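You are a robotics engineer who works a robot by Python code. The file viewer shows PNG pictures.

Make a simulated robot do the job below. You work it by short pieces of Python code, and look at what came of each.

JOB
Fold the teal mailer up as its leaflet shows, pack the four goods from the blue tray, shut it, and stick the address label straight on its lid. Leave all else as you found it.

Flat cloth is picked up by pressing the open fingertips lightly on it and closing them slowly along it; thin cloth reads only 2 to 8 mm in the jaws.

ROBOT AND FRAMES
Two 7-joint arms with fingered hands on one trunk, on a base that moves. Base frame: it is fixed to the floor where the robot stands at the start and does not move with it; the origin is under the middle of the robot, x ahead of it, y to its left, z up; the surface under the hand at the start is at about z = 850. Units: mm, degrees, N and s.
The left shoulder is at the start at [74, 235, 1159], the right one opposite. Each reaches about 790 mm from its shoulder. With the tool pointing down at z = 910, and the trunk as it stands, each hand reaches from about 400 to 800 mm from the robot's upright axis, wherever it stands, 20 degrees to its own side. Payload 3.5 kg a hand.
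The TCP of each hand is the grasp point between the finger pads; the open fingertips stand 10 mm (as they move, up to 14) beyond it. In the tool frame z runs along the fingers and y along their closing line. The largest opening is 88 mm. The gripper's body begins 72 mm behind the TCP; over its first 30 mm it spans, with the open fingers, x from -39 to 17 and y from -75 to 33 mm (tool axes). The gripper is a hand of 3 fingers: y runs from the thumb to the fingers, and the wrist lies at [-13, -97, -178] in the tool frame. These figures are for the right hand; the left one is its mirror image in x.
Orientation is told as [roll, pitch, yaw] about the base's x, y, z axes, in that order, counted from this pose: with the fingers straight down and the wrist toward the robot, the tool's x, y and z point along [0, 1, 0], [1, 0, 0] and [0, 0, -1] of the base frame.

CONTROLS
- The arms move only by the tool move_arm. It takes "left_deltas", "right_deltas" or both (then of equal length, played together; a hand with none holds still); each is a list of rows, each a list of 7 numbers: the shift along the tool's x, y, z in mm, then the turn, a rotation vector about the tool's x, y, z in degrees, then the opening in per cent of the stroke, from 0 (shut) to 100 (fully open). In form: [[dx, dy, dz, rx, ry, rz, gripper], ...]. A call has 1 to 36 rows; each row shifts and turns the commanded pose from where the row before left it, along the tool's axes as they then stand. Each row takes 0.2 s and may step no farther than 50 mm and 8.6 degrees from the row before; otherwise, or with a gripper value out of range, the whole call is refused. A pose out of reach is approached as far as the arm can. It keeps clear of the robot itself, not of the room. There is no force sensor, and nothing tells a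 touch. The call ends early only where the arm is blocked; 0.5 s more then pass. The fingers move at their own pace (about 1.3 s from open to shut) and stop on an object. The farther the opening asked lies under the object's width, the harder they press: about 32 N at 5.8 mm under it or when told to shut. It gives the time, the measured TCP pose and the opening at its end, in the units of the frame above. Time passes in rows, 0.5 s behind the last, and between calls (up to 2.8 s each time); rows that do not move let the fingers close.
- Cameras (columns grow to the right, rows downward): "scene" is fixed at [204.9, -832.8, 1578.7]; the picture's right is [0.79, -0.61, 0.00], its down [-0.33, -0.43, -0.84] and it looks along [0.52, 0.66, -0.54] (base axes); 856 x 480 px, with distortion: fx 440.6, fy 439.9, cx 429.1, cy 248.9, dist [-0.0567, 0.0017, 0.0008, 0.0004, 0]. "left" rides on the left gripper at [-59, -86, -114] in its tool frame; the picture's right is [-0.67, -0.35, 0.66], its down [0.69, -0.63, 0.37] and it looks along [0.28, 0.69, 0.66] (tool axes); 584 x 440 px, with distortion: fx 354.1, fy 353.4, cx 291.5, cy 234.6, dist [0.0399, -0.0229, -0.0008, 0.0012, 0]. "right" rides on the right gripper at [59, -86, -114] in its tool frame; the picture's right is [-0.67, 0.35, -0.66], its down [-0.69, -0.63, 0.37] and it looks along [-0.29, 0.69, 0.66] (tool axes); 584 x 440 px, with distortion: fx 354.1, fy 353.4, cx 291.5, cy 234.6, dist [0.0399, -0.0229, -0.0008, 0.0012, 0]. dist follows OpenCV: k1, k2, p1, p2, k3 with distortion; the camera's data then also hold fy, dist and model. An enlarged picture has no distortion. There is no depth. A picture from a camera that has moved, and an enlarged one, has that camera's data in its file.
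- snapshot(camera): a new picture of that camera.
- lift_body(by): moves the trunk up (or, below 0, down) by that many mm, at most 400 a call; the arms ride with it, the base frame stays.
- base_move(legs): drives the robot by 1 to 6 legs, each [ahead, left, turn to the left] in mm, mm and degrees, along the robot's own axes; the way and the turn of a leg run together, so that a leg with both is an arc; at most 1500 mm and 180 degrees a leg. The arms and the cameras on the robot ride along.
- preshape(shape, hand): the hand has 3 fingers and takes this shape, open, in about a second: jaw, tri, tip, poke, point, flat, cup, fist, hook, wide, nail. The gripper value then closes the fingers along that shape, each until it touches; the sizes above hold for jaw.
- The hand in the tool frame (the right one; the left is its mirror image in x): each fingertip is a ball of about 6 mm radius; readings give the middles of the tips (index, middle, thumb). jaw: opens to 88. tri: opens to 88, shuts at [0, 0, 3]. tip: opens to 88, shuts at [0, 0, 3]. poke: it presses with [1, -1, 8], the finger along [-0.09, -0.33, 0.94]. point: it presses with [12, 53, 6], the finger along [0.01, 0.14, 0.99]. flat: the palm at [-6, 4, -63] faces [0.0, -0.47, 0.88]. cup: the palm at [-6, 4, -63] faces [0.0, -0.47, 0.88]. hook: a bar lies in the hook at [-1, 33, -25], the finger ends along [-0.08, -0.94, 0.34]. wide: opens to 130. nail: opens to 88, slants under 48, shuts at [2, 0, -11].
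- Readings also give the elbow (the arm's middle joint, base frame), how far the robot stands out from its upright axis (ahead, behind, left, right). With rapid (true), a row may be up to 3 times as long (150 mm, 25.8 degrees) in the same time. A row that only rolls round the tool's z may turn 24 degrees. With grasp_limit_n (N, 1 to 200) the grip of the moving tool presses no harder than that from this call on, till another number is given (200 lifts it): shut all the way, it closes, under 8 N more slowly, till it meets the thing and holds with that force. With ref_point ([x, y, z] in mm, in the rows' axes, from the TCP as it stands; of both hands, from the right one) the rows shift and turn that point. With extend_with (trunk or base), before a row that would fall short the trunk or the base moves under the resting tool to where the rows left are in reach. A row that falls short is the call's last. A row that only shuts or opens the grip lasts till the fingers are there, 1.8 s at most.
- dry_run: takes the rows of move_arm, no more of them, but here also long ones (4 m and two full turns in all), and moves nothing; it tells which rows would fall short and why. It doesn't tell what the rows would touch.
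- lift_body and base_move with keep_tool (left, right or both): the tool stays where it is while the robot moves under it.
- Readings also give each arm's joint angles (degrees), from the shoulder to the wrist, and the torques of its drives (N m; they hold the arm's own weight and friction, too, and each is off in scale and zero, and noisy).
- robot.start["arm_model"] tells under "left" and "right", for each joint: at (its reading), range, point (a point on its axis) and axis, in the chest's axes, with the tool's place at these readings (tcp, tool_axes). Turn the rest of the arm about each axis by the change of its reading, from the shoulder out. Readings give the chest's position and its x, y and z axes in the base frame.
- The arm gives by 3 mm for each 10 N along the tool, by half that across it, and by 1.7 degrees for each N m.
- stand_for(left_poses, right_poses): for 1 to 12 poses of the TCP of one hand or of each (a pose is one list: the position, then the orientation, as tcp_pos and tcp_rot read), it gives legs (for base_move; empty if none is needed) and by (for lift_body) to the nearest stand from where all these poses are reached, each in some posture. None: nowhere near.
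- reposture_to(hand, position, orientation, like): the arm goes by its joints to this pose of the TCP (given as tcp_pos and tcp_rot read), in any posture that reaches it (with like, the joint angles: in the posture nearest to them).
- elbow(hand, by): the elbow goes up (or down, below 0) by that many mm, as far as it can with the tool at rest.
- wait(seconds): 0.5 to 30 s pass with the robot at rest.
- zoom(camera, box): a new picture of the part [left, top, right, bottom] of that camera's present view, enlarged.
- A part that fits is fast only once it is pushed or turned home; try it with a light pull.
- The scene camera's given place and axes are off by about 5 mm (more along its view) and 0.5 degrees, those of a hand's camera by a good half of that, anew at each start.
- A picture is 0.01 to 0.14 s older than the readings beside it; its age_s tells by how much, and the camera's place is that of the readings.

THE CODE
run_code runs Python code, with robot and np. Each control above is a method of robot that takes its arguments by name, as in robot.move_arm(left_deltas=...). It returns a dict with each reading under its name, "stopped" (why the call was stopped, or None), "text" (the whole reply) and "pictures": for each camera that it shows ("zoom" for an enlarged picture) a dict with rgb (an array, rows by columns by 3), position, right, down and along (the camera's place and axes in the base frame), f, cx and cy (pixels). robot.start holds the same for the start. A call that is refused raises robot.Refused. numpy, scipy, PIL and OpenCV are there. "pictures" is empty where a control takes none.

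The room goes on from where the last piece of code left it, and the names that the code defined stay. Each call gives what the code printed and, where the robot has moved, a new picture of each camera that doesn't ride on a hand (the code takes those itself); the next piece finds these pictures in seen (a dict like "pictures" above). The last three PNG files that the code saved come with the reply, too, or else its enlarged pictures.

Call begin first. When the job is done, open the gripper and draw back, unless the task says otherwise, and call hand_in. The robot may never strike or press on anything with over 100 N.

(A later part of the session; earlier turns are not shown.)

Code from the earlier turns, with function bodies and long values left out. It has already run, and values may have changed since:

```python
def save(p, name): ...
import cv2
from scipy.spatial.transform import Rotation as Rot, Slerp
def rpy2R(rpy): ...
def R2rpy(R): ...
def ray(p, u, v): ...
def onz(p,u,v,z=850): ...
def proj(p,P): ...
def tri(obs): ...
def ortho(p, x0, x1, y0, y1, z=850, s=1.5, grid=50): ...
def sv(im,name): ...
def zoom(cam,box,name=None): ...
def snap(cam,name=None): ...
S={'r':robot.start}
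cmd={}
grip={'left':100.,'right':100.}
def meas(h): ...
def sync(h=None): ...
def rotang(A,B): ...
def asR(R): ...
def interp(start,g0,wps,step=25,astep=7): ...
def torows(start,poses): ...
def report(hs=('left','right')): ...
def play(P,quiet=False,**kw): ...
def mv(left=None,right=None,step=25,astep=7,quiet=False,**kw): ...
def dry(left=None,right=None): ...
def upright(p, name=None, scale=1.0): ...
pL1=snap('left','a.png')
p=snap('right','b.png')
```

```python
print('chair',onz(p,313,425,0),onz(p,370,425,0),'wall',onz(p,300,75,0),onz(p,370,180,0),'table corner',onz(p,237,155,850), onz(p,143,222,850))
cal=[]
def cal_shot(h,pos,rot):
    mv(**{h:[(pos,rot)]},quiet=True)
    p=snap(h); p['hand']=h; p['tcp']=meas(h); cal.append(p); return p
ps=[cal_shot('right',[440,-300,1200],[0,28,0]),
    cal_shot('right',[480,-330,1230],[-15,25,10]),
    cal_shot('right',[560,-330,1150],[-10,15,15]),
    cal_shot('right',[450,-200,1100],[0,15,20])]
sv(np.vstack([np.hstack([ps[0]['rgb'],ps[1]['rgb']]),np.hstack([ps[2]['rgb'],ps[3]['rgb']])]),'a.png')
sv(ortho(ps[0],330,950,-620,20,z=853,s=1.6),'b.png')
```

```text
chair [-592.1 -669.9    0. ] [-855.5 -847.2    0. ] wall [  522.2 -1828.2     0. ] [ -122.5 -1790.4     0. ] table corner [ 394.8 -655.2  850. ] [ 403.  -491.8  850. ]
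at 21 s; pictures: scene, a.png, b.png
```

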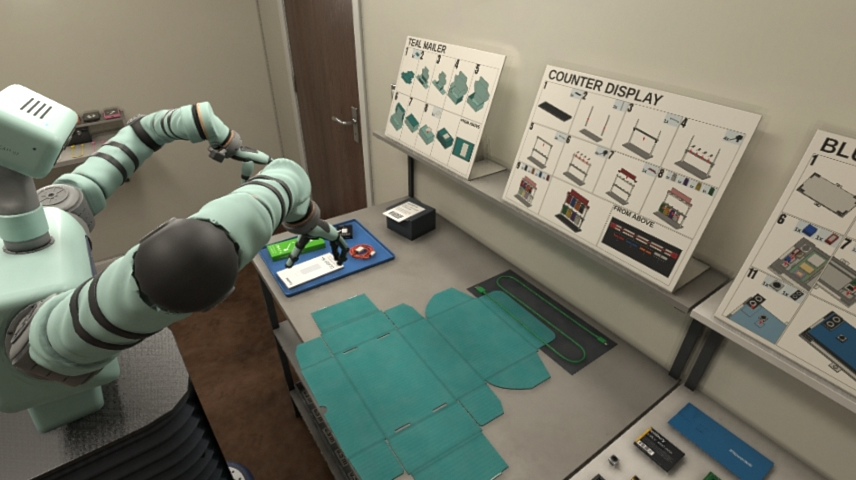

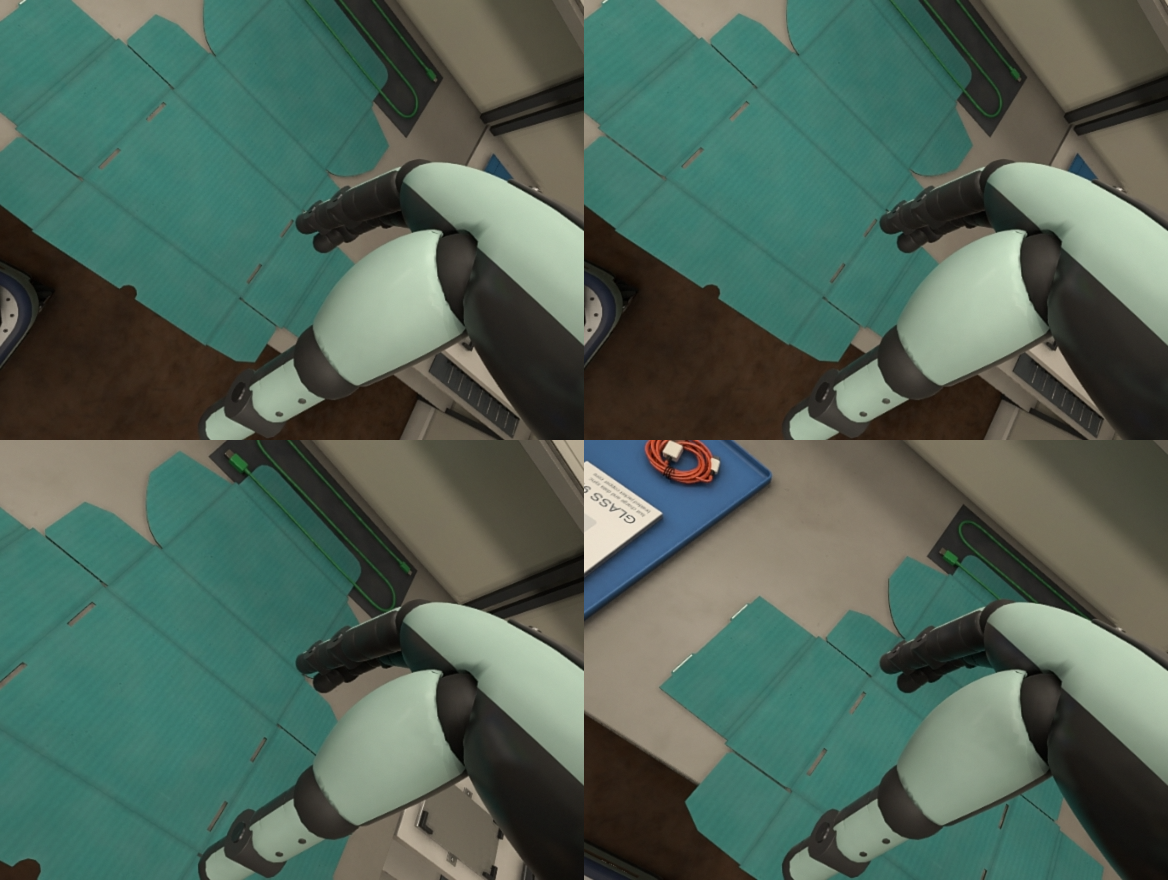

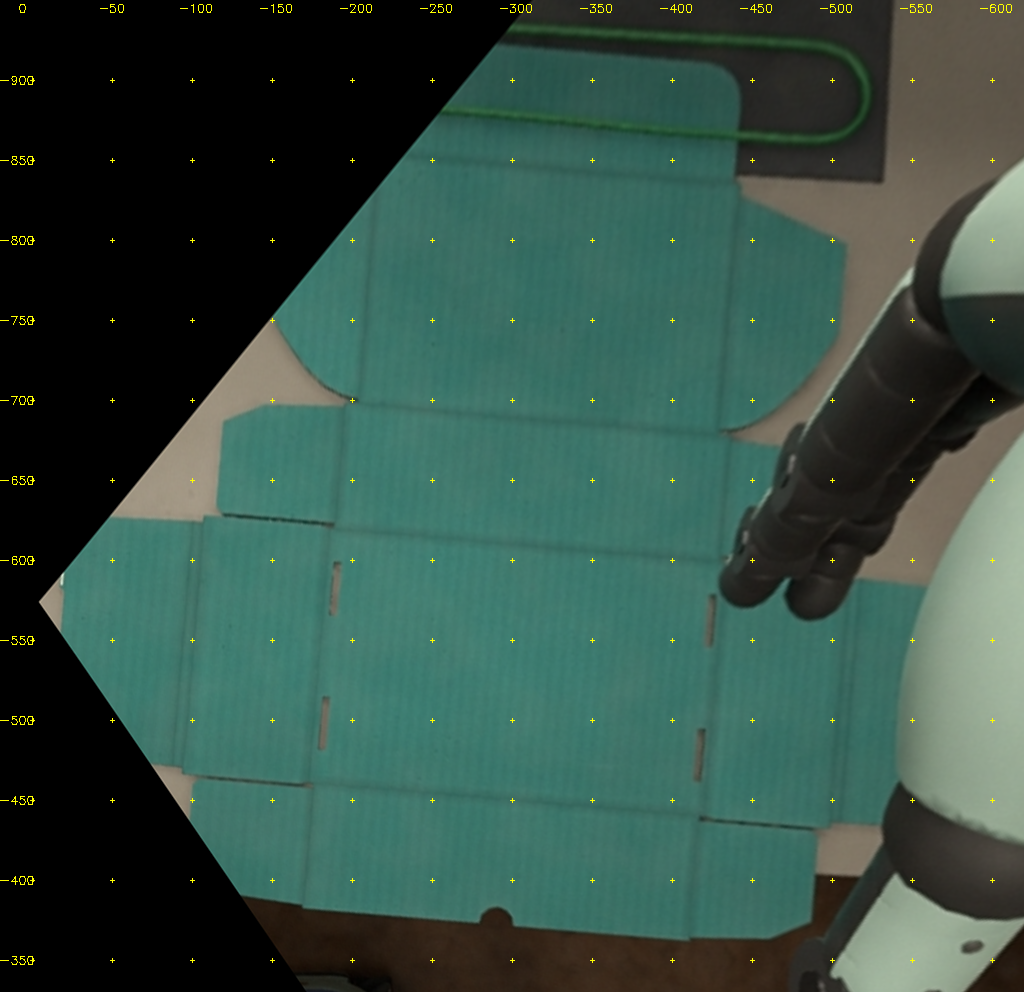

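```python
ps_scene=snap('scene'); ps_scene['hand']='scene'
zs=[zoom('scene',[280,280,520,480]), zoom('scene',[400,250,640,420])]
mv(right=[([450,-250,1150],[0,10,0])],quiet=True)
r=robot.base_move(legs=[[-10,-262,-4]]); S['r']=r; sync(); print(r['text'])
```

```text
time: 24.5
left_tcp_pos: [469.5, -143.9, 1130.3]
left_tcp_rot: [-0.2, -0.2, -3.9]
left_width: 87.7
left_shape: jaw
left_fingertips: [[-5.2, 49.3, 2.3], [8.7, 49.9, 2.2], [-0.5, -49.8, 0.8]]
left_joint angles: [97.2, 67.8, -55.6, 119.9, 113.2, -113.4, 110.2]
left_joint torques: [10.75, 3.24, 6.18, -1.73, -0.43, -0.02, -0.04]
left_elbow: [303.4, 147.8, 1234.7]
right_tcp_pos: [401.1, -504.4, 1134.4]
right_tcp_rot: [12.1, 13.9, -27.3]
right_width: 87.7
right_shape: jaw
right_fingertips: [[5.1, 48.9, 1.9], [-8.9, 49.8, 3.5], [-0.2, -50.6, 1.2]]
right_joint angles: [147.0, 85.0, -117.3, 122.5, -101.1, 82.0, -115.3]
right_joint torques: [7.41, -4.79, 5.3, -1.94, -0.1, -0.13, 0.14]
right_elbow: [128.3, -726.1, 1345.3]
trunk travel left (down, up): [-224.0, 230.0]
robot x, y, heading: [-14.5, -261.7, -3.8]
stands out: [542.0, 230.0, 494.0, 530.0]
chest position: [-4.1, -263.0, 1147.0]
chest axes: [[0.9873, -0.0684, -0.1433], [0.0692, 0.9976, 0.0006], [0.1429, -0.0105, 0.9897]]
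at 25 s; pictures: scene, 046_zoom.png, 047_zoom.png
```

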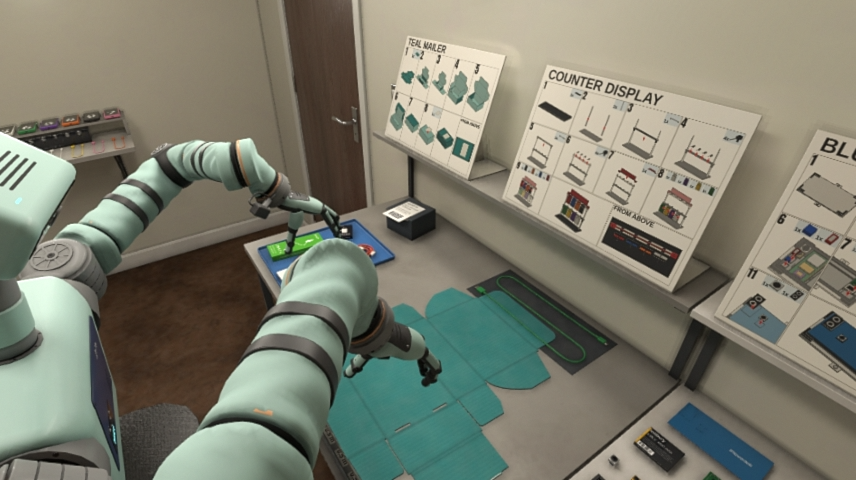

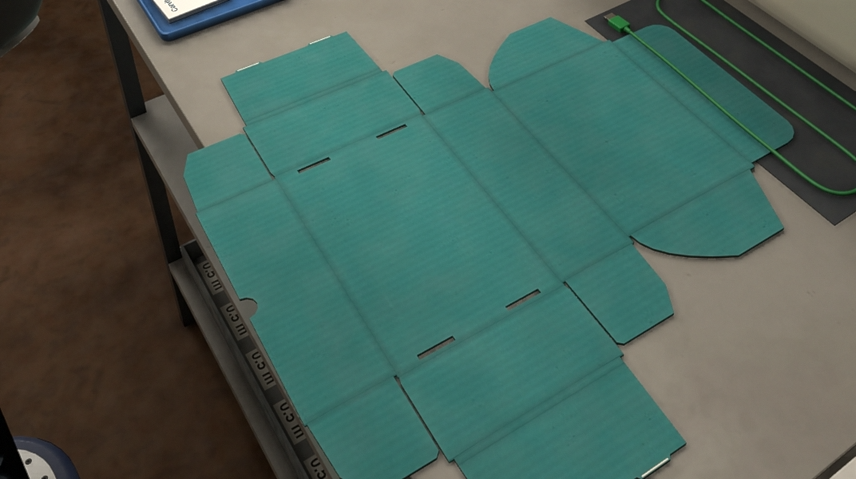

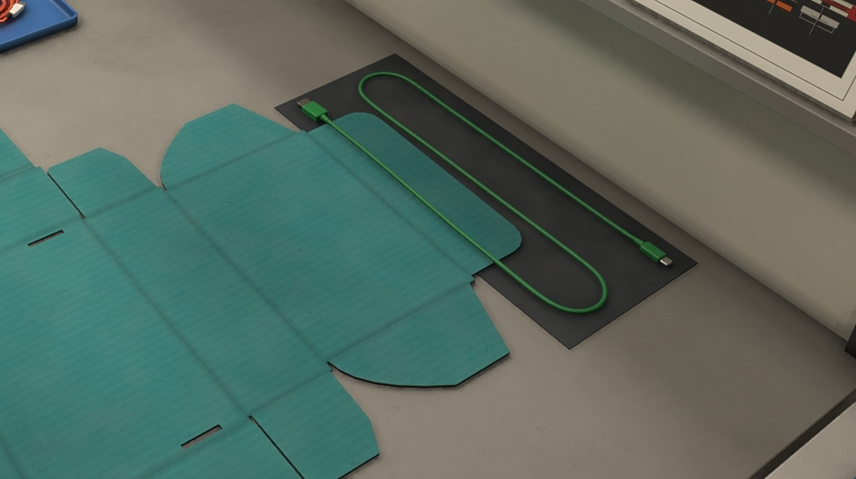

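```python
for c in cal: print(c['tcp'][0], R2rpy(c['tcp'][1]))
AM=robot.start['arm_model']
def chest(r=None):
    r=r or S['r']; return np.array(r['chest position'],float), np.array(r['chest axes'],float).T
def fk_local(h,q):
    m=AM[h]; R=np.eye(3); t=np.zeros(3); pts=[]; axs=[]
    for i in range(7):
        a=np.array(m['axis'][i]); a=a/np.linalg.norm(a); p=np.array(m['point'][i])
        pts.append(R@p+t); axs.append(R@a)
        Ri=Rot.from_rotvec(a*np.radians(q[i]-m['at'][i])).as_matrix()
        t=R@(p-Ri@p)+t; R=R@Ri
    return R@np.array(m['tcp'])+t, R@np.array(m['tool_axes']).T, np.array(pts), np.array(axs)
def fk(h,q,ch=None):
    c,C=ch or chest(); p,R,pts,axs=fk_local(h,q)
    return C@p+c, C@R, pts@C.T+c, axs@C.T
for h in ['left','right']:
    p,R,pts,axs=fk(h,S['r'][h+'_joint angles']); print(h,p,R2rpy(R),meas(h)[0]); print(pts)
    print('angles between axes',[round(np.degrees(np.arccos(axs[i]@axs[i+1]))) for i in range(6)])
    print('in tool', (pts[4:]-p)@R, axs[4:]@R*100)
from scipy.optimize import least_squares
def ik(h,pos,R,q0,ch=None,w=0.02):
    R=asR(R); lo,hi=np.array(AM[h]['range']).T; q0=np.clip(q0,lo+1,hi-1); ch=ch or chest()
    def f(q):
        p,Q,_,_=fk(h,q,ch)
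        return np.r_[p-pos, 200*Rot.from_matrix(Q.T@R).as_rotvec(), w*(q-q0)]
    s=least_squares(f,q0,bounds=(lo,hi),max_nfev=60)
    return s.x, np.linalg.norm(s.fun[:6])
rng=np.random.default_rng(0)
for h,pos in [('left',[500,-150,950]),('right',[500,-430,950])]:
    lo,hi=np.array(AM[h]['range']).T; sol=[]
    for i in range(25):
        q,e=ik(h,np.array(pos,float),[0,0,-4],rng.uniform(lo,hi))
        if e<2: sol.append(q)
    for q in sorted(sol,key=lambda q:(np.sign(q[5]),q[0])): print(h,q.round(0),fk(h,q)[2][3].round(0))
```

```text
[ 427.6 -311.7 1194.9] [-1.3 26.5 -9.9]
[ 427.  -312.9 1197. ] [ -1.3  26.6 -10. ]
[ 502.1 -331.8 1110.2] [ 2.9 15.8 -7.4]
[ 458.  -158.8 1096.3] [12.6 14.5 -2.6]
left [ 464.8 -143.1 1131.9] [-0.1 -0.4 -3.9] [ 469.5 -143.9 1130.3]
[[  43.8  -92.3 1142.6]
 [  70.5  -33.2 1161.1]
 [ 135.    27.1 1180.3]
 [ 302.   146.5 1236. ]
 [ 340.8   64.3 1266.7]
 [ 367.9 -123.4 1309.1]
 [ 401.2 -125.8 1265.4]]
angles between axes [90, 90, 90, 90, 60, 60]
in tool [[ 198.2 -136.9 -136.1]
 [  12.7  -96.9 -177.9]
 [  12.7  -63.8 -134. ]] [[ 95.5 -20.6  21.5]
 [ 29.9 -95.    9. ]
 [  0.  -60.2 -79.9]]
right [ 397.6 -503.8 1137. ] [ 11.9  13.7 -27.3] [ 401.1 -504.4 1134.4]
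[[  19.8 -437.5 1142.6]
 [  31.5 -495.  1175.8]
 [  52.2 -568.  1224.7]
 [ 126.4 -727.3 1344.7]
 [ 204.1 -671.2 1349.9]
 [ 327.5 -522.8 1326.4]
 [ 351.2 -524.8 1276.8]]
angles between axes [90, 90, 90, 90, 60, 60]
in tool [[-194.4 -142.9 -229.4]
 [ -12.7  -96.8 -177.8]
 [ -12.7  -63.7 -133.8]] [[ 93.5  23.7  26.5]
 [ 37.  -32.4  87.1]
 [  0.   60.2  79.9]]
left [  41.   -9.    4.  117.   41. -142.   56.] [ 225. -109.  904.]
left [  43.   15.  -11.  117.   66. -144.   84.] [259.   1. 918.]
left [  44.  -23.   16.  117.   21. -132.   34.] [ 207. -174.  924.]
left [  44.  -23.   16.  117.   21. -132.   34.] [ 207. -174.  924.]
left [  45.   23.  -17.  117.   71. -140.   90.] [271.  38. 937.]
left [ 82.  62. -72. 119.  78. -91. 107.] [ 318.  142. 1156.]
left [ 139.   42. -147.  117.   61.  -34.  133.] [ 298.   -6. 1364.]
left [ 44. -22.  15. 117. 105. 133. 118.] [ 208. -168.  921.]
left [  83.   62.  -73.  119. -155.   90. -126.] [ 318.  142. 1159.]
left [ 118.   59. -118.  118. -140.   60.  -96.] [ 316.   91. 1288.]
left [ 122.   57. -123.  118. -138.   56.  -92.] [ 315.   80. 1302.]
right [ 74.  55. -61. 113.  78. -99. 104.] [ 270. -690. 1114.]
right [ 81.  57. -69. 113.  78. -93. 105.] [ 272. -692. 1143.]
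right [ 83.  58. -72. 113.  78. -91. 106.] [ 273. -691. 1153.]
right [100.  59. -94. 113.  77. -75. 109.] [ 276. -677. 1220.]
right [ 126.   51. -127.  113.   74.  -51.  117.] [ 275. -615. 1313.]
right [ 126.   50. -128.  113.   73.  -50.  118.] [ 275. -611. 1317.]
right [ 47.  18. -16. 111. 141. 138. 160.] [ 237. -570.  935.]
right [ 47. -23.  16. 111. 107. 127. 123.] [ 201. -377.  931.]
right [  87.   59.  -77.  113. -153.   87. -124.] [ 274. -690. 1168.]
right [ 128.   49. -131.  112. -132.   47.  -86.] [ 274. -602. 1324.]
right [ 139.   37. -147.  112. -130.   31.  -67.] [ 268. -538. 1360.]
at 25 s; pictures: none, as the robot has not moved
```

```python
def extra_text(r):
    keys=set(r.keys())
    return [l for l in r['text'].split('\n') if l.split(':')[0] not in keys]
def play(P,quiet=False,**kw):
    n=max(len(v) for v in P.values())
    for h in P: P[h]=P[h]+[P[h][-1]]*(n-len(P[h]))
    for i in range(0,n,36):
        a={h+'_deltas':torows(cmd[h],P[h][i:i+36]) for h in P}
        r=robot.move_arm(**a,**kw); S['r']=r
        for h in P:
            e=P[h][i:i+36][-1]; cmd[h]=(e[0],e[1]); grip[h]=e[2]
        ex=extra_text(r)
        big=any(np.linalg.norm(meas(h)[0]-cmd[h][0])>15 or rotang(meas(h)[1],cmd[h][1])>5 for h in P)
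        if ex: print('NOTE',ex)
        if r['stopped'] or big or any('short' in l for l in ex):
            print('STOPPED/SHORT',r['stopped']); report(P.keys())
            for h in P: sync(h)
            raise RuntimeError('move fell short')
    if not quiet: report(P.keys())
    return True
def repo(h,pos,rot,like):
    rot=R2rpy(asR(rot))
    r=robot.reposture_to(hand=h,position=[float(v) for v in pos],orientation=[float(v) for v in rot],like=[float(v) for v in like]); S['r']=r
    cmd[h]=(np.array(pos,float),rpy2R(rot)); print(extra_text(r), r['stopped']); report([h])
q,e=ik('right',np.array([470,-480,1130.]),[0,0,-4],np.array([81,57,-69,113,78,-93,105.])); print(q,e)
repo('right',[470,-480,1130],[0,0,-4],q)
print(S['r']['text'])
```

```text
[  98.3   72.5  -60.6  114.8  109.6 -103.8   98. ] 0.006369530393085803
[] None
right pos [ 470.3 -479.3 1130.2] rot [ 0.2  0.  -4.1] w 87.8 err [0.3 0.7 0.2] 0.2 deg J [ 102.   74.  -63.  116.  111. -103.   98.]
time: 28.7
left_tcp_pos: [468.4, -142.0, 1129.4]
left_tcp_rot: [-0.1, -0.2, -3.9]
left_width: 87.7
left_shape: jaw
left_fingertips: [[-5.2, 49.3, 2.3], [8.7, 49.9, 2.2], [-0.5, -49.8, 0.8]]
left_joint angles: [98.5, 68.2, -55.4, 119.8, 114.5, -114.1, 110.5]
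left_joint torques: [10.6, 2.64, 6.44, -1.81, -0.51, -0.07, -0.04]
left_elbow: [303.0, 147.2, 1232.9]
right_tcp_pos: [470.3, -479.3, 1130.2]
right_tcp_rot: [0.2, 0.0, -4.1]
right_width: 87.8
right_shape: jaw
right_fingertips: [[5.1, 48.9, 1.9], [-8.9, 49.8, 3.5], [-0.2, -50.6, 1.2]]
right_joint angles: [102.0, 74.0, -63.2, 115.6, 111.2, -102.8, 98.4]
right_joint torques: [11.36, 0.6, 6.0, -1.14, -0.22, 0.03, 0.06]
right_elbow: [221.9, -727.7, 1248.2]
trunk travel left (down, up): [-224.0, 230.0]
robot x, y, heading: [-14.4, -261.5, -3.8]
stands out: [567.0, 230.0, 494.0, 507.0]
chest position: [-1.0, -261.7, 1141.0]
chest axes: [[0.9862, -0.0683, -0.1506], [0.0691, 0.9976, 0.0001], [0.1503, -0.0105, 0.9886]]
at 29 s; pictures: scene
```

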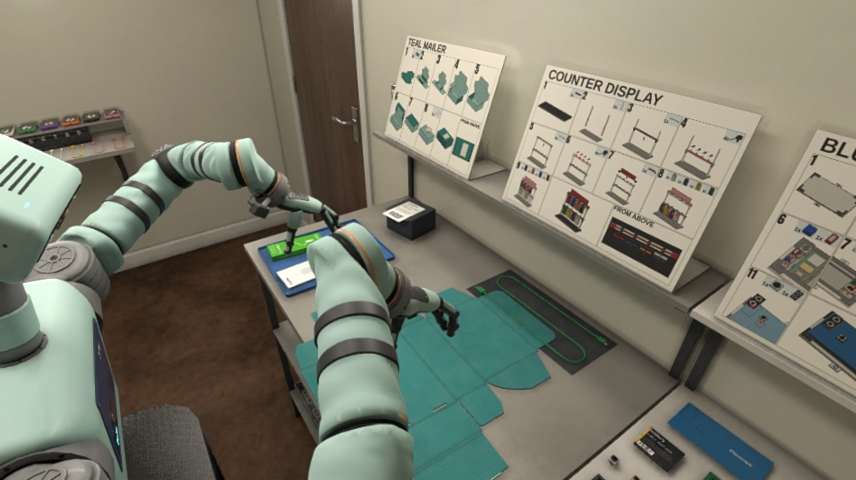

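```python
sync()
def cal_shot(h,pos,rot):
    mv(**{h:[(pos,rot)]},quiet=True)
    p=snap(h); p['hand']=h; p['tcp']=meas(h); cal.append(p); return p
mv(left=[([470,-20,1150],[0,0,-4])],quiet=True)
pr=[cal_shot('right',[470,-450,1120],[0,10,35]),
    cal_shot('right',[520,-430,1020],[0,5,60]),
    cal_shot('right',[450,-400,1030],[0,15,10])]
mv(right=[([450,-560,1130],[0,0,-4])],quiet=True)
pl=[cal_shot('left',[470,-150,1120],[0,10,-40]),
    cal_shot('left',[520,-180,1020],[0,5,-65]),
    cal_shot('left',[450,-210,1030],[0,15,-15]),
    cal_shot('left',[480,-250,1160],[0,20,-10])]
def mosaic(ims,n=2):
    ims=[i['rgb'] if isinstance(i,dict) else i for i in ims]
    H=max(i.shape[0] for i in ims); W=max(i.shape[1] for i in ims)
    ims=[np.pad(i,((0,H-i.shape[0]),(0,W-i.shape[1]),(0,0))) for i in ims]
    while len(ims)%n: ims.append(np.zeros_like(ims[0]))
    return np.vstack([np.hstack(ims[i:i+n]) for i in range(0,len(ims),n)])
sv(mosaic(pr+pl,3),'a.png')
```

```text
at 47 s; pictures: scene, a.png
```

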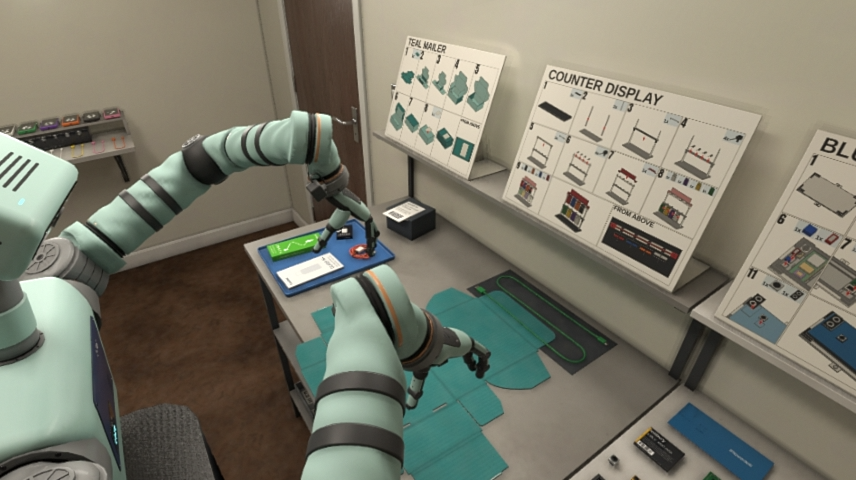

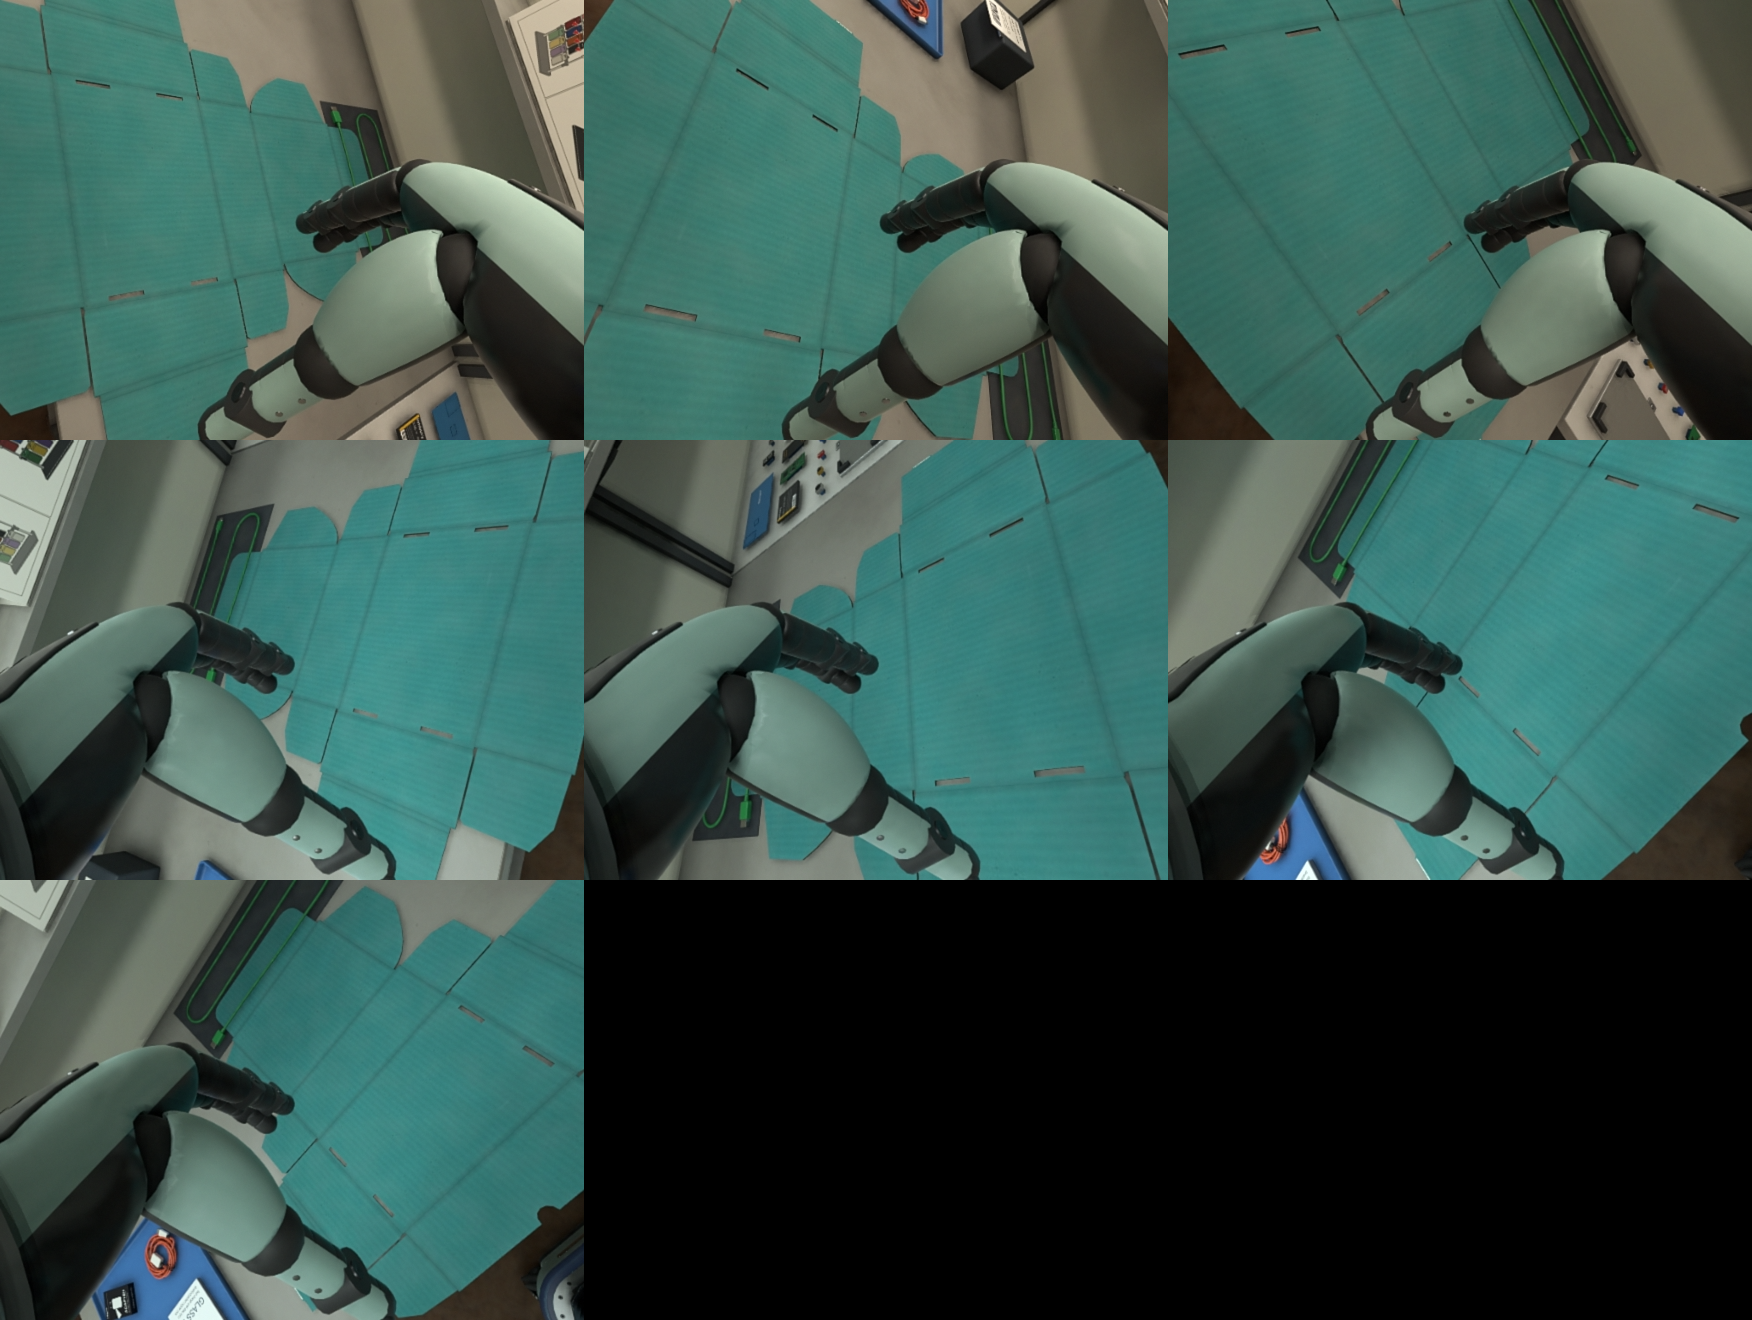

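```python
def patch(p,c,half,z=853,s=2):
    return ortho(p,c[0]-half,c[0]+half,c[1]-half,c[1]+half,z=z,s=s,grid=0)
def teal(im):
    im=im.astype(np.float32); return (im[...,1]-im[...,0])/(im.sum(2)+10)
views=cal+[dict(ps_scene)]+[dict(z,hand='scene') for z in zs]
ref=cal[0]
feats={'s1':(ref,[582,-190]),'s2':(ref,[498,-182]),'s3':(cal[2],[562,-424]),'s4':(ref,[478,-417]),'notch':(ref,[378,-290]),
 'earBL':(ref,[690,-125]),'wingR':(ref,[797,-508]),'tuckR':(ref,[838,-442]),'gapL':(ref,[700,-197]),'sideL':(ref,[466,-97]),'gapR':(ref,[680,-432]),'earFR':(ref,[434,-490]),'earBL2':(ref,[627,-114])}
obs=[]
for k,(rp,c) in feats.items():
    T=teal(patch(rp,c,22))
    for vi,v in enumerate(views):
        uv=proj(v,[[c[0]+a,c[1]+b,853] for a in(-22,22) for b in (-22,22)])
        H,W=v['rgb'].shape[:2]
        if uv.min()<2 or uv[:,0].max()>W-2 or uv[:,1].max()>H-2: continue
        I=teal(patch(v,c,44)); m=cv2.matchTemplate(I,T,cv2.TM_CCOEFF_NORMED); _,sc,_,(j,i)=cv2.minMaxLoc(m)
        if sc<0.8 or min(i,j)==0 or max(i,j)==m.shape[0]-1: continue
        di=0.5*(m[i-1,j]-m[i+1,j])/(m[i-1,j]-2*m[i,j]+m[i+1,j]); dj=0.5*(m[i,j-1]-m[i,j+1])/(m[i,j-1]-2*m[i,j]+m[i,j+1])
        P=[c[0]-(i+di-44)/2, c[1]-(j+dj-44)/2, 853]
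        obs.append((k,vi,proj(v,P)[0],sc,np.array(P[:2])-c))
print(len(obs))
def corr(p,x):
    # x: 6 numbers, in the camera's own axes
    A=np.array([p['right'],p['down'],p['along']],float).T
    q=dict(p); q['position']=np.array(p['position'],float)+A@x[:3]
    B=A@Rot.from_rotvec(np.radians(x[3:6])).as_matrix()
    q['right'],q['down'],q['along']=B.T
    return q
keys=list(feats); cams=['left','right','scene']
def res(x):
    cx={c:x[6*i:6*i+6] for i,c in enumerate(cams)}; z=x[18]
    P={k:np.r_[x[19+2*i:21+2*i],z] for i,k in enumerate(keys)}
    vs=[corr(v,cx[v['hand']]) for v in views]
    out=[]
    for k,vi,uv,sc,_ in obs: out+=list((proj(vs[vi],P[k])[0]-uv)*354/vs[vi]['f']/0.8)
    out+=list(x[:3]/3)+list(x[3:6]/0.3)+list(x[6:9]/3)+list(x[9:12]/0.3)+list(x[12:15]/6)+list(x[15:18]/0.5)
    return np.array(out)
x0=np.r_[np.zeros(18),853,np.ravel([feats[k][1] for k in keys])]
s=least_squares(res,x0,loss='soft_l1')
np.set_printoptions(precision=2)
print(s.x[:19]); print({k:s.x[19+2*i:21+2*i].round(1).tolist() for i,k in enumerate(keys)})
rr=s.fun[:2*len(obs)].reshape(-1,2)*0.8
for vi in range(len(views)):
    m=[i for i,o in enumerate(obs) if o[1]==vi]
    print(vi,views[vi]['hand'],len(m),rr[m].mean(0) if m else None,np.abs(rr[m]).max() if m else None)
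np.set_printoptions(precision=1)
```

```text
111
[ -0.72   0.85   5.95   0.08   0.19  -0.5   -5.89   1.76   6.03  -0.23   0.54  -0.08   3.21   0.93 -10.36  -0.31   0.22  -0.39 850.21]
{'s1': [578.9, -193.5], 's2': [495.5, -185.1], 's3': [559.2, -425.2], 's4': [475.8, -418.8], 'notch': [376.3, -291.8], 'earBL': [685.9, -129.0], 'wingR': [793.2, -510.2], 'tuckR': [835.0, -444.1], 'gapL': [696.3, -200.2], 'sideL': [463.8, -100.4], 'gapR': [676.5, -434.5], 'earFR': [430.9, -491.3], 'earBL2': [623.3, -118.2]}
0 right 10 [-0.4  -0.57] 1.2481752738830745
1 right 10 [0.82 0.15] 1.3609131170551207
2 right 6 [-0.6   0.93] 1.9405364884597749
3 right 5 [-0.08 -0.28] 0.4591664093178839
4 right 10 [0.53 0.08] 0.9833391499537001
5 right 5 [-0.36 -0.19] 0.8647376958188429
6 right 4 [-0.76  0.18] 1.258757582420213
7 left 11 [-0.11 -0.41] 1.1494941541775867
8 left 7 [1.06 0.01] 8.948200962268613
9 left 4 [-0.07  0.47] 1.330484419914343
10 left 9 [0.13 0.11] 0.6314378896704672
11 scene 12 [0.17 0.09] 0.5901014505658518
12 scene 12 [-0.09 -0.07] 0.41544926093007484
13 scene 6 [-0.15 -0.01] 0.5034433296333195
at 47 s; pictures: none, as the robot has not moved
```

```python
CAL={c:s.x[6*i:6*i+6] for i,c in enumerate(cams)}
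def tips(h,r=None):
    r=r or S['r']; p=np.array(r[h+'_tcp_pos']); R=rpy2R(r[h+'_tcp_rot'])
    return np.array(r[h+'_fingertips'])@R.T+p
ims=[]
for h,boxes in (('right',[[270,180,390,270],[170,350,290,440]]),('left',[[200,180,320,270],[310,350,430,440]])):
    for b in boxes:
        z=zoom(h,b); im=z['rgb'].copy()
        for q,col in ((z,(255,0,0)),(corr(z,CAL[h]),(255,255,0))):
            T=tips(h); uv=proj(q,T)
            for t,(u,v) in zip(T,uv):
                rad=6*q['f']/((t-q['position'])@q['along'])
                cv2.circle(im,(int(u),int(v)),int(rad),col,1)
        ims.append(im)
sv(mosaic(ims),'a.png')
```

```text
at 47 s; pictures: a.png
```

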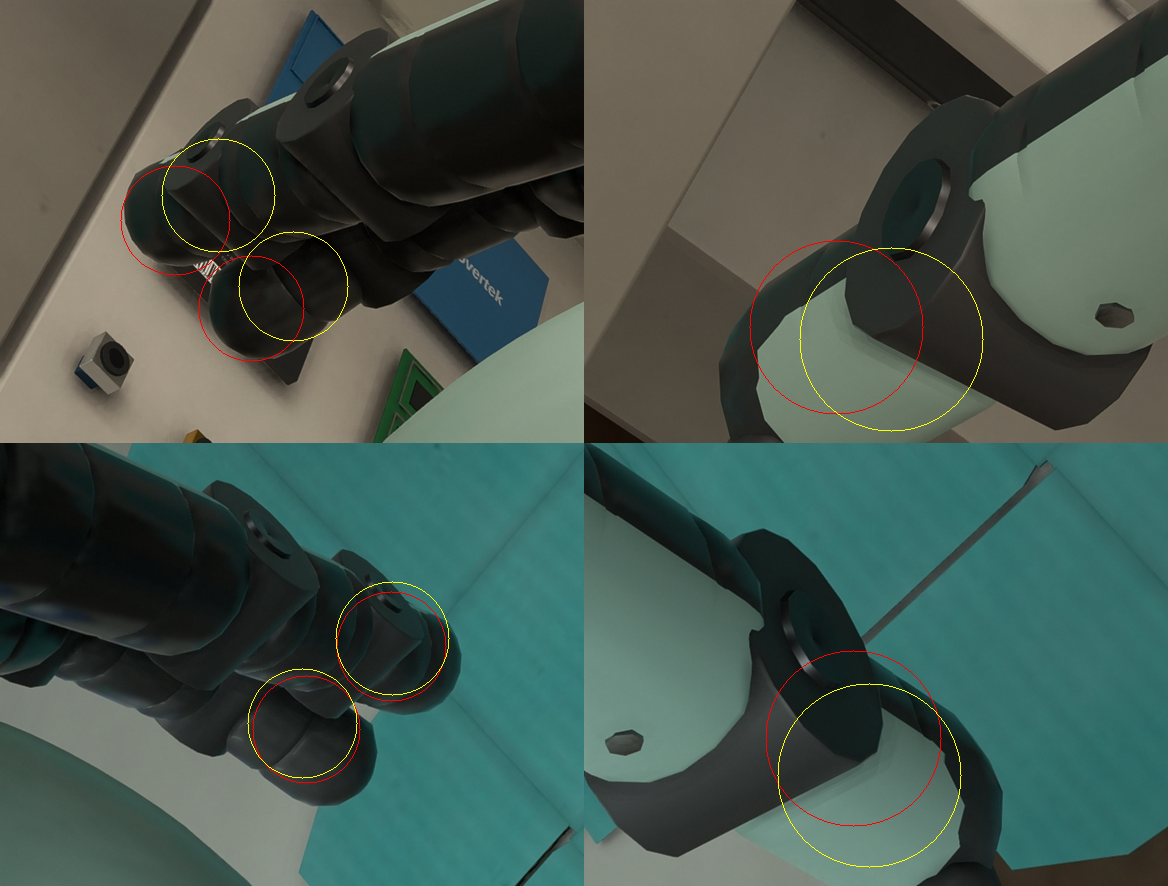

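```python
zr=zoom('right',[270,180,390,270]); zl=zoom('left',[200,180,320,270])
def tipobs(h,z,uvs):
    p,R=meas(h); sg=1 if h=='right' else -1
    L=[[sg*5.15,49.1,2.2],[-sg*8.8,49.85,2.9]]
    return [(h,z,R@np.array(l)+p,np.array(uv,float)) for l,uv in zip(L,uvs)]
tob=tipobs('right',zr,[(178,210),(262,303)])+tipobs('left',zl,[(408,217),(325,309)])
obs2=[o for o,r_ in zip(obs,rr) if np.abs(r_).max()<3]
nv=len(cal)
def res(x):
    cx={c:x[6*i:6*i+6] for i,c in enumerate(cams)}; z=x[18]
    P={k:np.r_[x[19+2*i:21+2*i],z] for i,k in enumerate(keys)}
    n0=19+2*len(keys); pv=x[n0:].reshape(nv,6)
    vs=[corr(v,cx[v['hand']]+(pv[i] if i<nv else 0)) for i,v in enumerate(views)]
    out=[]
    for k,vi,uv,sc,_ in obs2: out+=list((proj(vs[vi],P[k])[0]-uv)*354/vs[vi]['f']/0.4)
    for h,zz,X,uv in tob: out+=list((proj(corr(zz,cx[h]),X)[0]-uv)/8)
    out+=list(x[:3]/2.5)+list(x[3:6]/0.3)+list(x[6:9]/2.5)+list(x[9:12]/0.3)+list(x[12:15]/[4,4,8])+list(x[15:18]/0.5)
    out+=list((pv/[.6,.6,.6,.12,.12,.12]).ravel())
    return np.array(out)
x0=np.r_[np.zeros(18),853,np.ravel([feats[k][1] for k in keys]),np.zeros(6*nv)]
s=least_squares(res,x0,loss='soft_l1')
np.set_printoptions(precision=2)
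print(s.x[:19], s.cost, len(s.fun)); print({k:s.x[19+2*i:21+2*i].round(1).tolist() for i,k in enumerate(keys)})
print(s.fun[2*len(obs2):2*len(obs2)+8]); print(s.x[19+2*len(keys):].reshape(-1,6))
np.set_printoptions(precision=1)
sv(np.zeros((8,8,3),np.uint8),'a.png')
```

```text
[ -2.44  -2.3    3.82  -0.21   0.14  -0.25  -0.89  -0.61   4.16  -0.42   0.1   -0.02   3.29   0.25  -9.05  -0.24   0.25  -0.28 853.56] 34.29666049238084 312
{'s1': [579.4, -193.4], 's2': [496.4, -185.1], 's3': [559.1, -424.6], 's4': [476.1, -418.3], 'notch': [377.0, -291.7], 'earBL': [686.2, -129.4], 'wingR': [792.2, -509.8], 'tuckR': [832.6, -444.2], 'gapL': [696.2, -200.7], 'sideL': [464.7, -100.7], 'gapR': [676.4, -434.3], 'earFR': [431.7, -491.2], 'earBL2': [624.2, -118.4]}
[ 0.39  0.26  0.11 -0.44  0.2   0.18  0.1  -0.5 ]
[[-0.09  0.01 -1.14  0.03  0.01  0.05]
 [ 0.17  0.03  0.42 -0.03  0.14 -0.  ]
 [-0.08  0.27 -0.14 -0.15 -0.09 -0.04]
 [-0.05 -0.33  0.2   0.07 -0.02  0.01]
 [ 0.29 -0.01  0.62 -0.    0.1   0.01]
 [-0.09 -0.17  0.1   0.02 -0.01  0.01]
 [-0.46  0.22 -0.3  -0.03 -0.12 -0.04]
 [-0.03 -0.34 -0.28  0.1  -0.02  0.  ]
 [-0.49 -0.01  0.58 -0.1   0.   -0.04]
 [-0.07  0.47 -0.04 -0.06 -0.01  0.05]
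 [ 0.3  -0.05 -0.01  0.01  0.03 -0.05]]
at 47 s; pictures: a.png
```

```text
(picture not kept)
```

```python
CAL={c:s.x[6*i:6*i+6].copy() for i,c in enumerate(cams)}
PV=s.x[19+2*len(keys):].reshape(-1,6)
def zoom(cam,box,name=None):
    p=corr(robot.zoom(camera=cam,box=[int(b) for b in box])['pictures']['zoom'],CAL[cam])
    if name: save(p,name)
    return p
def snap(cam,name=None):
    p=corr(robot.snapshot(camera=cam)['pictures'][cam],CAL[cam])
    if name: save(p,name)
    return p
BX={'o':np.array([527.75,-305.35,850.]),'yaw':-5.0}
def Rz(a): return Rot.from_euler('z',a,degrees=True).as_matrix()
def W(u,v=None,z=None):
    P=np.array(u,float) if v is None else np.array([u,v,z],float)
    return P@Rz(BX['yaw']).T+BX['o']
def Bx(P): return (np.array(P,float)-BX['o'])@Rz(BX['yaw'])
def WR(rot): return Rz(BX['yaw'])@asR(rot)
def orthoB(p,u0,u1,v0,v1,z=3,s=2,grid=20,lab=2):
    us=u1-np.arange(int((u1-u0)*s))/s; vs=v1-np.arange(int((v1-v0)*s))/s
    U,V=np.meshgrid(us,vs,indexing='ij')
    uv=proj(p,W(np.stack([U.ravel(),V.ravel(),np.full(U.size,z)],1))).reshape(U.shape+(2,)).astype(np.float32)
    im=np.ascontiguousarray(cv2.remap(p['rgb'],uv[...,0],uv[...,1],cv2.INTER_CUBIC))
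    if grid: gridB(im,u0,u1,v0,v1,s,grid,lab)
    return im
def gridB(im,u0,u1,v0,v1,s,grid,lab):
    for x in np.arange(np.ceil(u0/grid)*grid,u1,grid):
        r=int(round((u1-x)*s))
        if (x/grid)%lab==0: cv2.putText(im,str(int(x)),(2,r+4),0,0.4,(255,255,0),1)
        for y in np.arange(np.ceil(v0/grid)*grid,v1,grid):
            c=int(round((v1-y)*s)); cv2.drawMarker(im,(c,r),(255,255,0),cv2.MARKER_CROSS,3,1)
    for y in np.arange(np.ceil(v0/grid)*grid,v1,grid):
        if (y/grid)%lab==0: cv2.putText(im,str(int(y)),(int(round((v1-y)*s))-14,12),0,0.4,(255,255,0),1)
vs=[corr(v,CAL[v['hand']]+(PV[i] if i<nv else 0)) for i,v in enumerate(views)]
sv(orthoB(vs[12],-180,420,-320,320,s=2),'a.png')
sv(orthoB(vs[3],-180,200,0,320,s=3),'b.png')
sv(orthoB(vs[10],40,420,-240,240,s=2.5),'c.png')
```

```text
at 47 s; pictures: a.png, b.png, c.png
```

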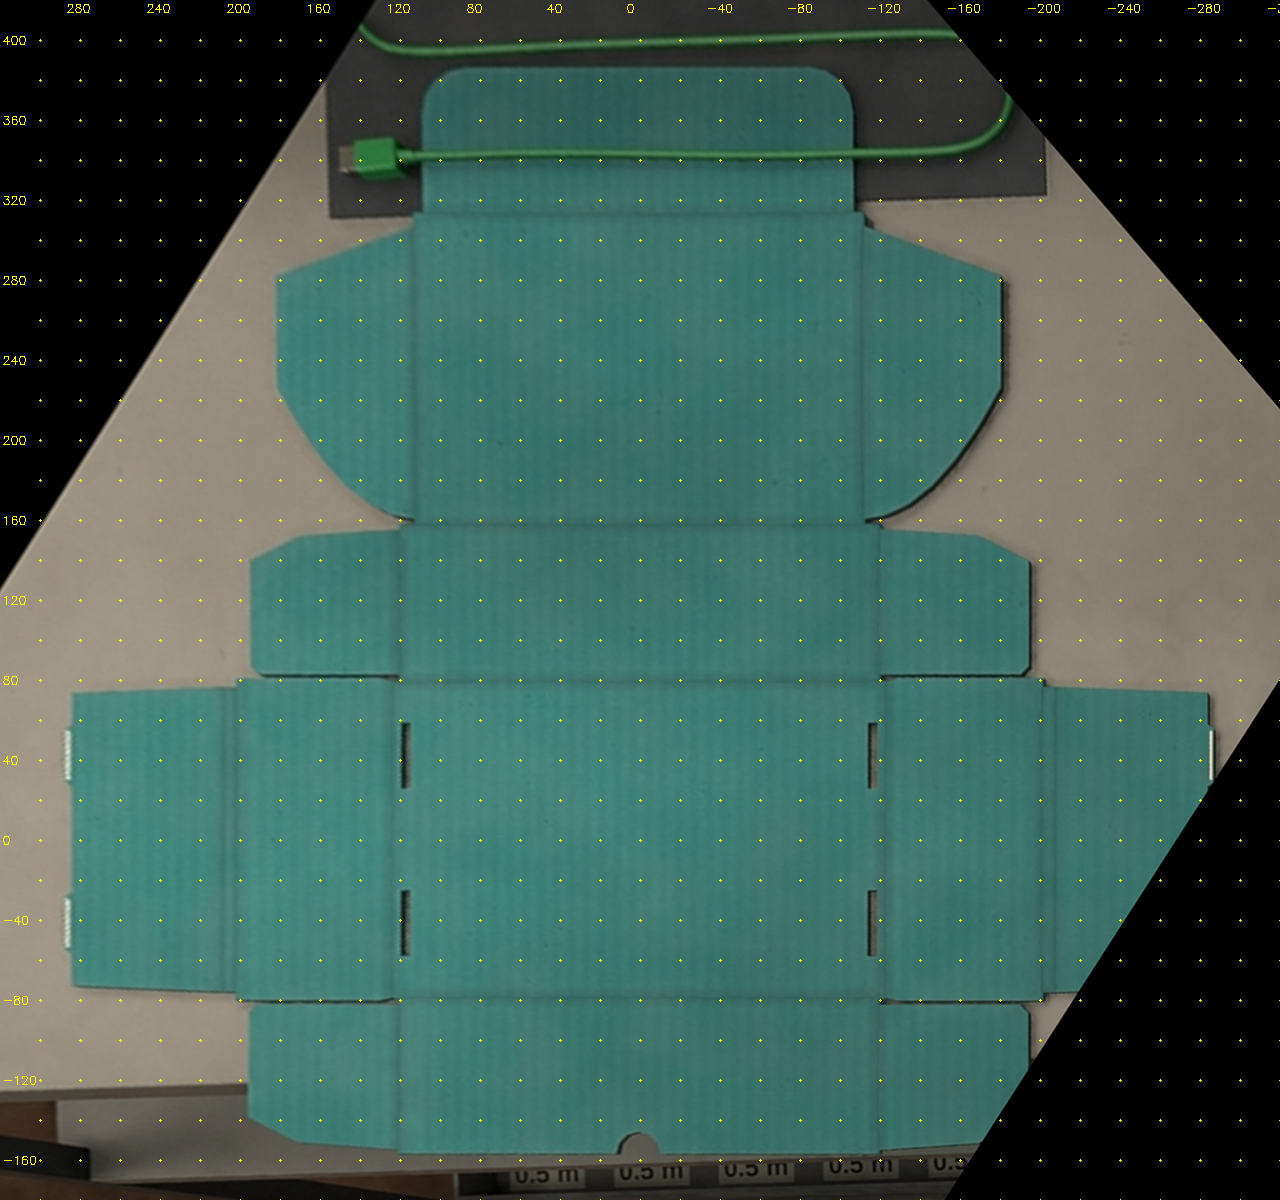

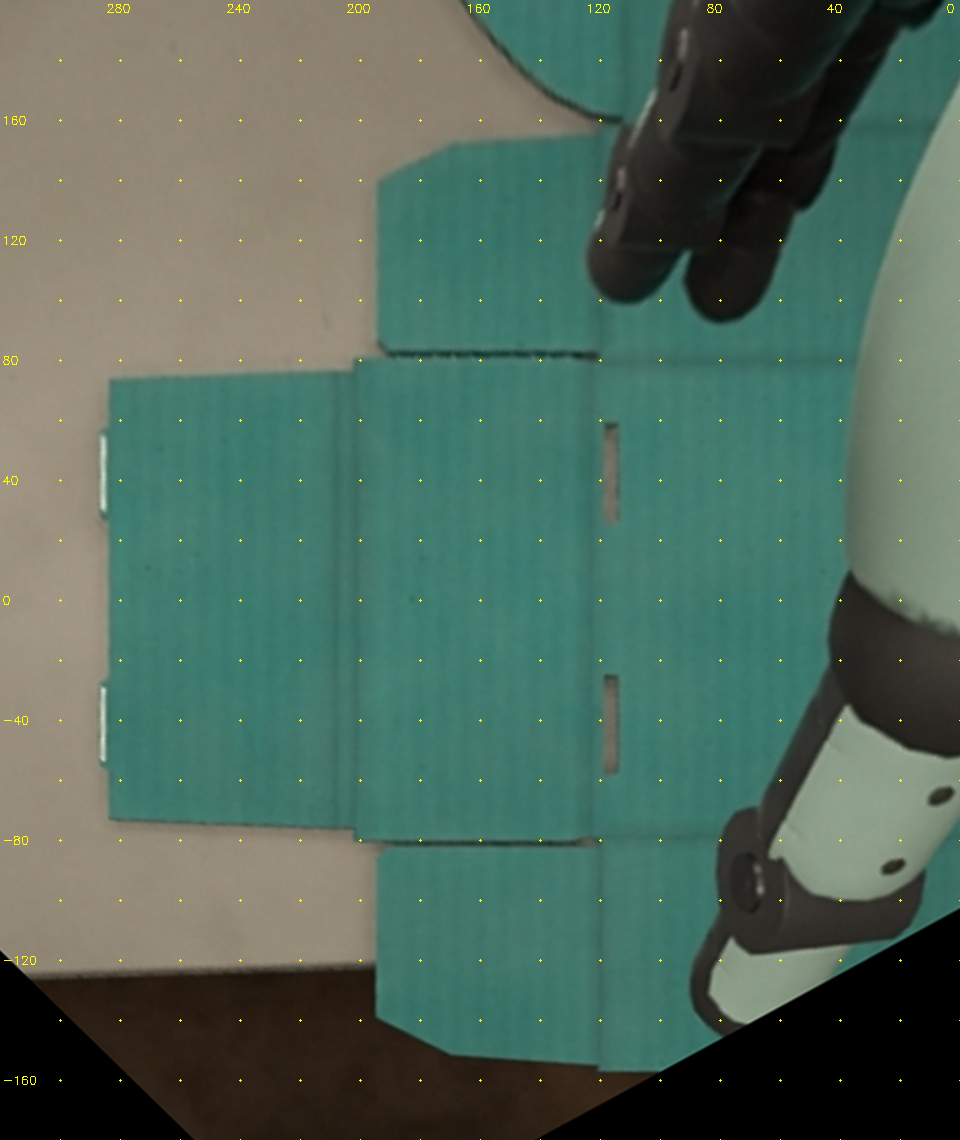

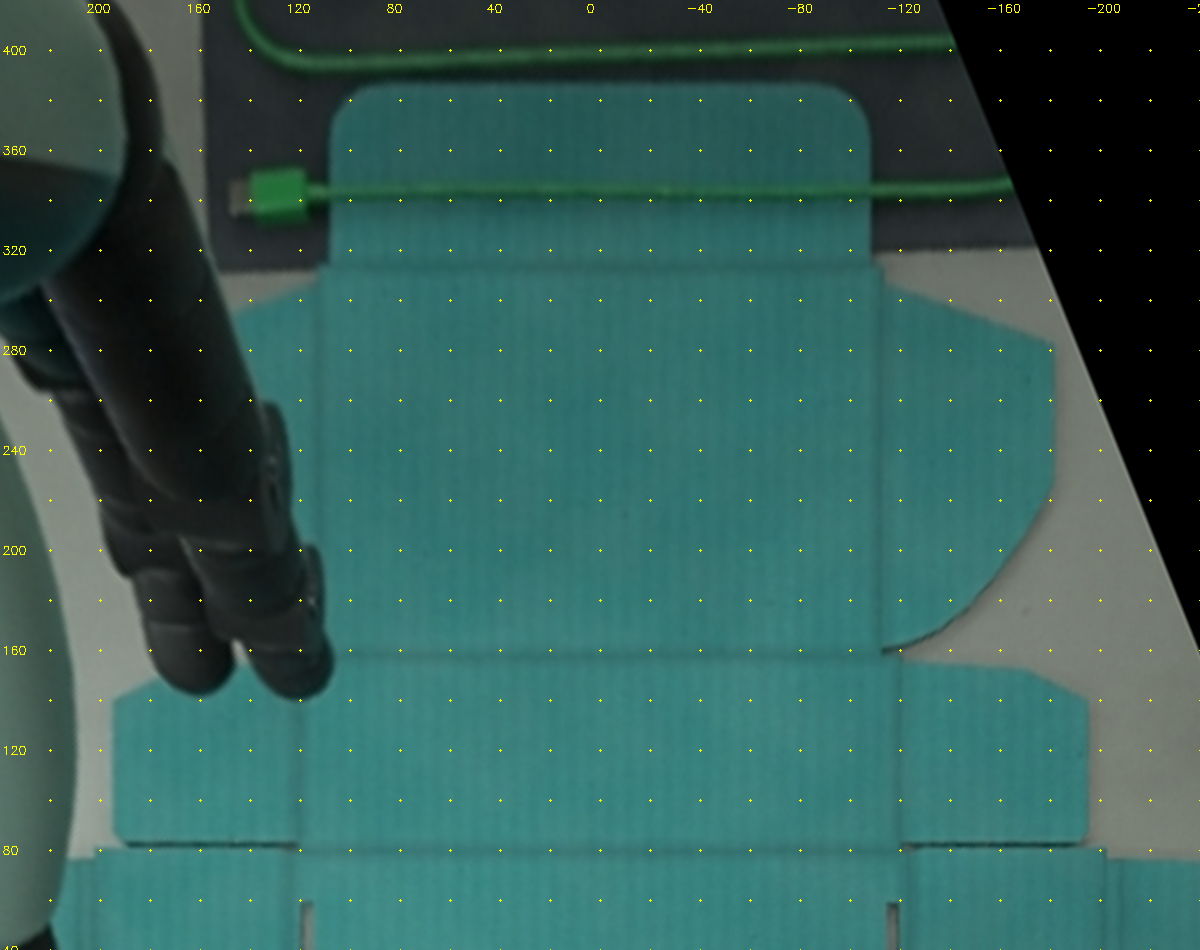

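```python
def shape(h,sh):
    r=robot.preshape(shape=sh,hand=h); S['r']=r; grip[h]=100.; return r
def setgrip(h,g,**kw):
    r=robot.move_arm(**{h+'_deltas':[[0,0,0,0,0,0,float(g)]]},**kw); S['r']=r; grip[h]=g; return r
def toolview(p,h,axes=(1,2),off=0,rng_=(-130,110,-200,30),s=2.2):
    pos,R=meas(h); a=np.arange(rng_[0],rng_[1],1/s); b=np.arange(rng_[2],rng_[3],1/s)
    Bb,Aa=np.meshgrid(b,a,indexing='ij'); L=np.full((Aa.size,3),float(off)); L[:,axes[0]]=Aa.ravel(); L[:,axes[1]]=Bb.ravel()
    uv=proj(p,L@R.T+pos).reshape(Aa.shape+(2,)).astype(np.float32)
    im=np.ascontiguousarray(cv2.remap(p['rgb'],uv[...,0],uv[...,1],cv2.INTER_LINEAR))
    for x in range(-200,200,20):
        for y in range(-200,200,20):
            cv2.drawMarker(im,(int((x-rng_[0])*s),int((y-rng_[2])*s)),(255,255,0) if x and y else (255,0,0),cv2.MARKER_CROSS,4,1)
        if x%40==0:
            cv2.putText(im,str(x),(int((x-rng_[0])*s)-12,12),0,0.4,(255,255,0),1); cv2.putText(im,str(x),(0,int((x-rng_[2])*s)+4),0,0.4,(255,255,0),1)
    return im
def zoomat(cam,P,rad,name=None):
    p=snap(cam); uv=proj(p,P)[0]; d=(np.array(P)-p['position'])@p['along']; k=rad*p['f']/d
    H,Wd=p['rgb'].shape[:2]; kx=min(k*Wd/H,Wd/2); k=min(k,H/2)
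    cx=np.clip(uv[0],kx,Wd-kx); cy=np.clip(uv[1],k,H-k)
    return zoom(cam,[cx-kx,cy-k,cx+kx,cy+k],name)
mv(right=[([430,-640,1000],[0,-10,-4])],quiet=True)
sc=snap('scene'); P=np.array([560,-130,1150.]); d=P+[-40,0,70]-sc['position']; d/=np.linalg.norm(d)
y=np.cross(d,[0,0,1]); y/=np.linalg.norm(y); Rv=np.array([d,y,np.cross(d,y)]).T
print(R2rpy(Rv)); dry(left=[(P,Rv)])
```

```text
[-25.   0. -24.]
every row is in reach
left fingertips at the last pose, as now bent (base frame): [[603.0, -156.0, 1151.0], [609.0, -145.0, 1144.0], [515.0, -111.0, 1150.0]]
at 49 s; pictures: scene
```

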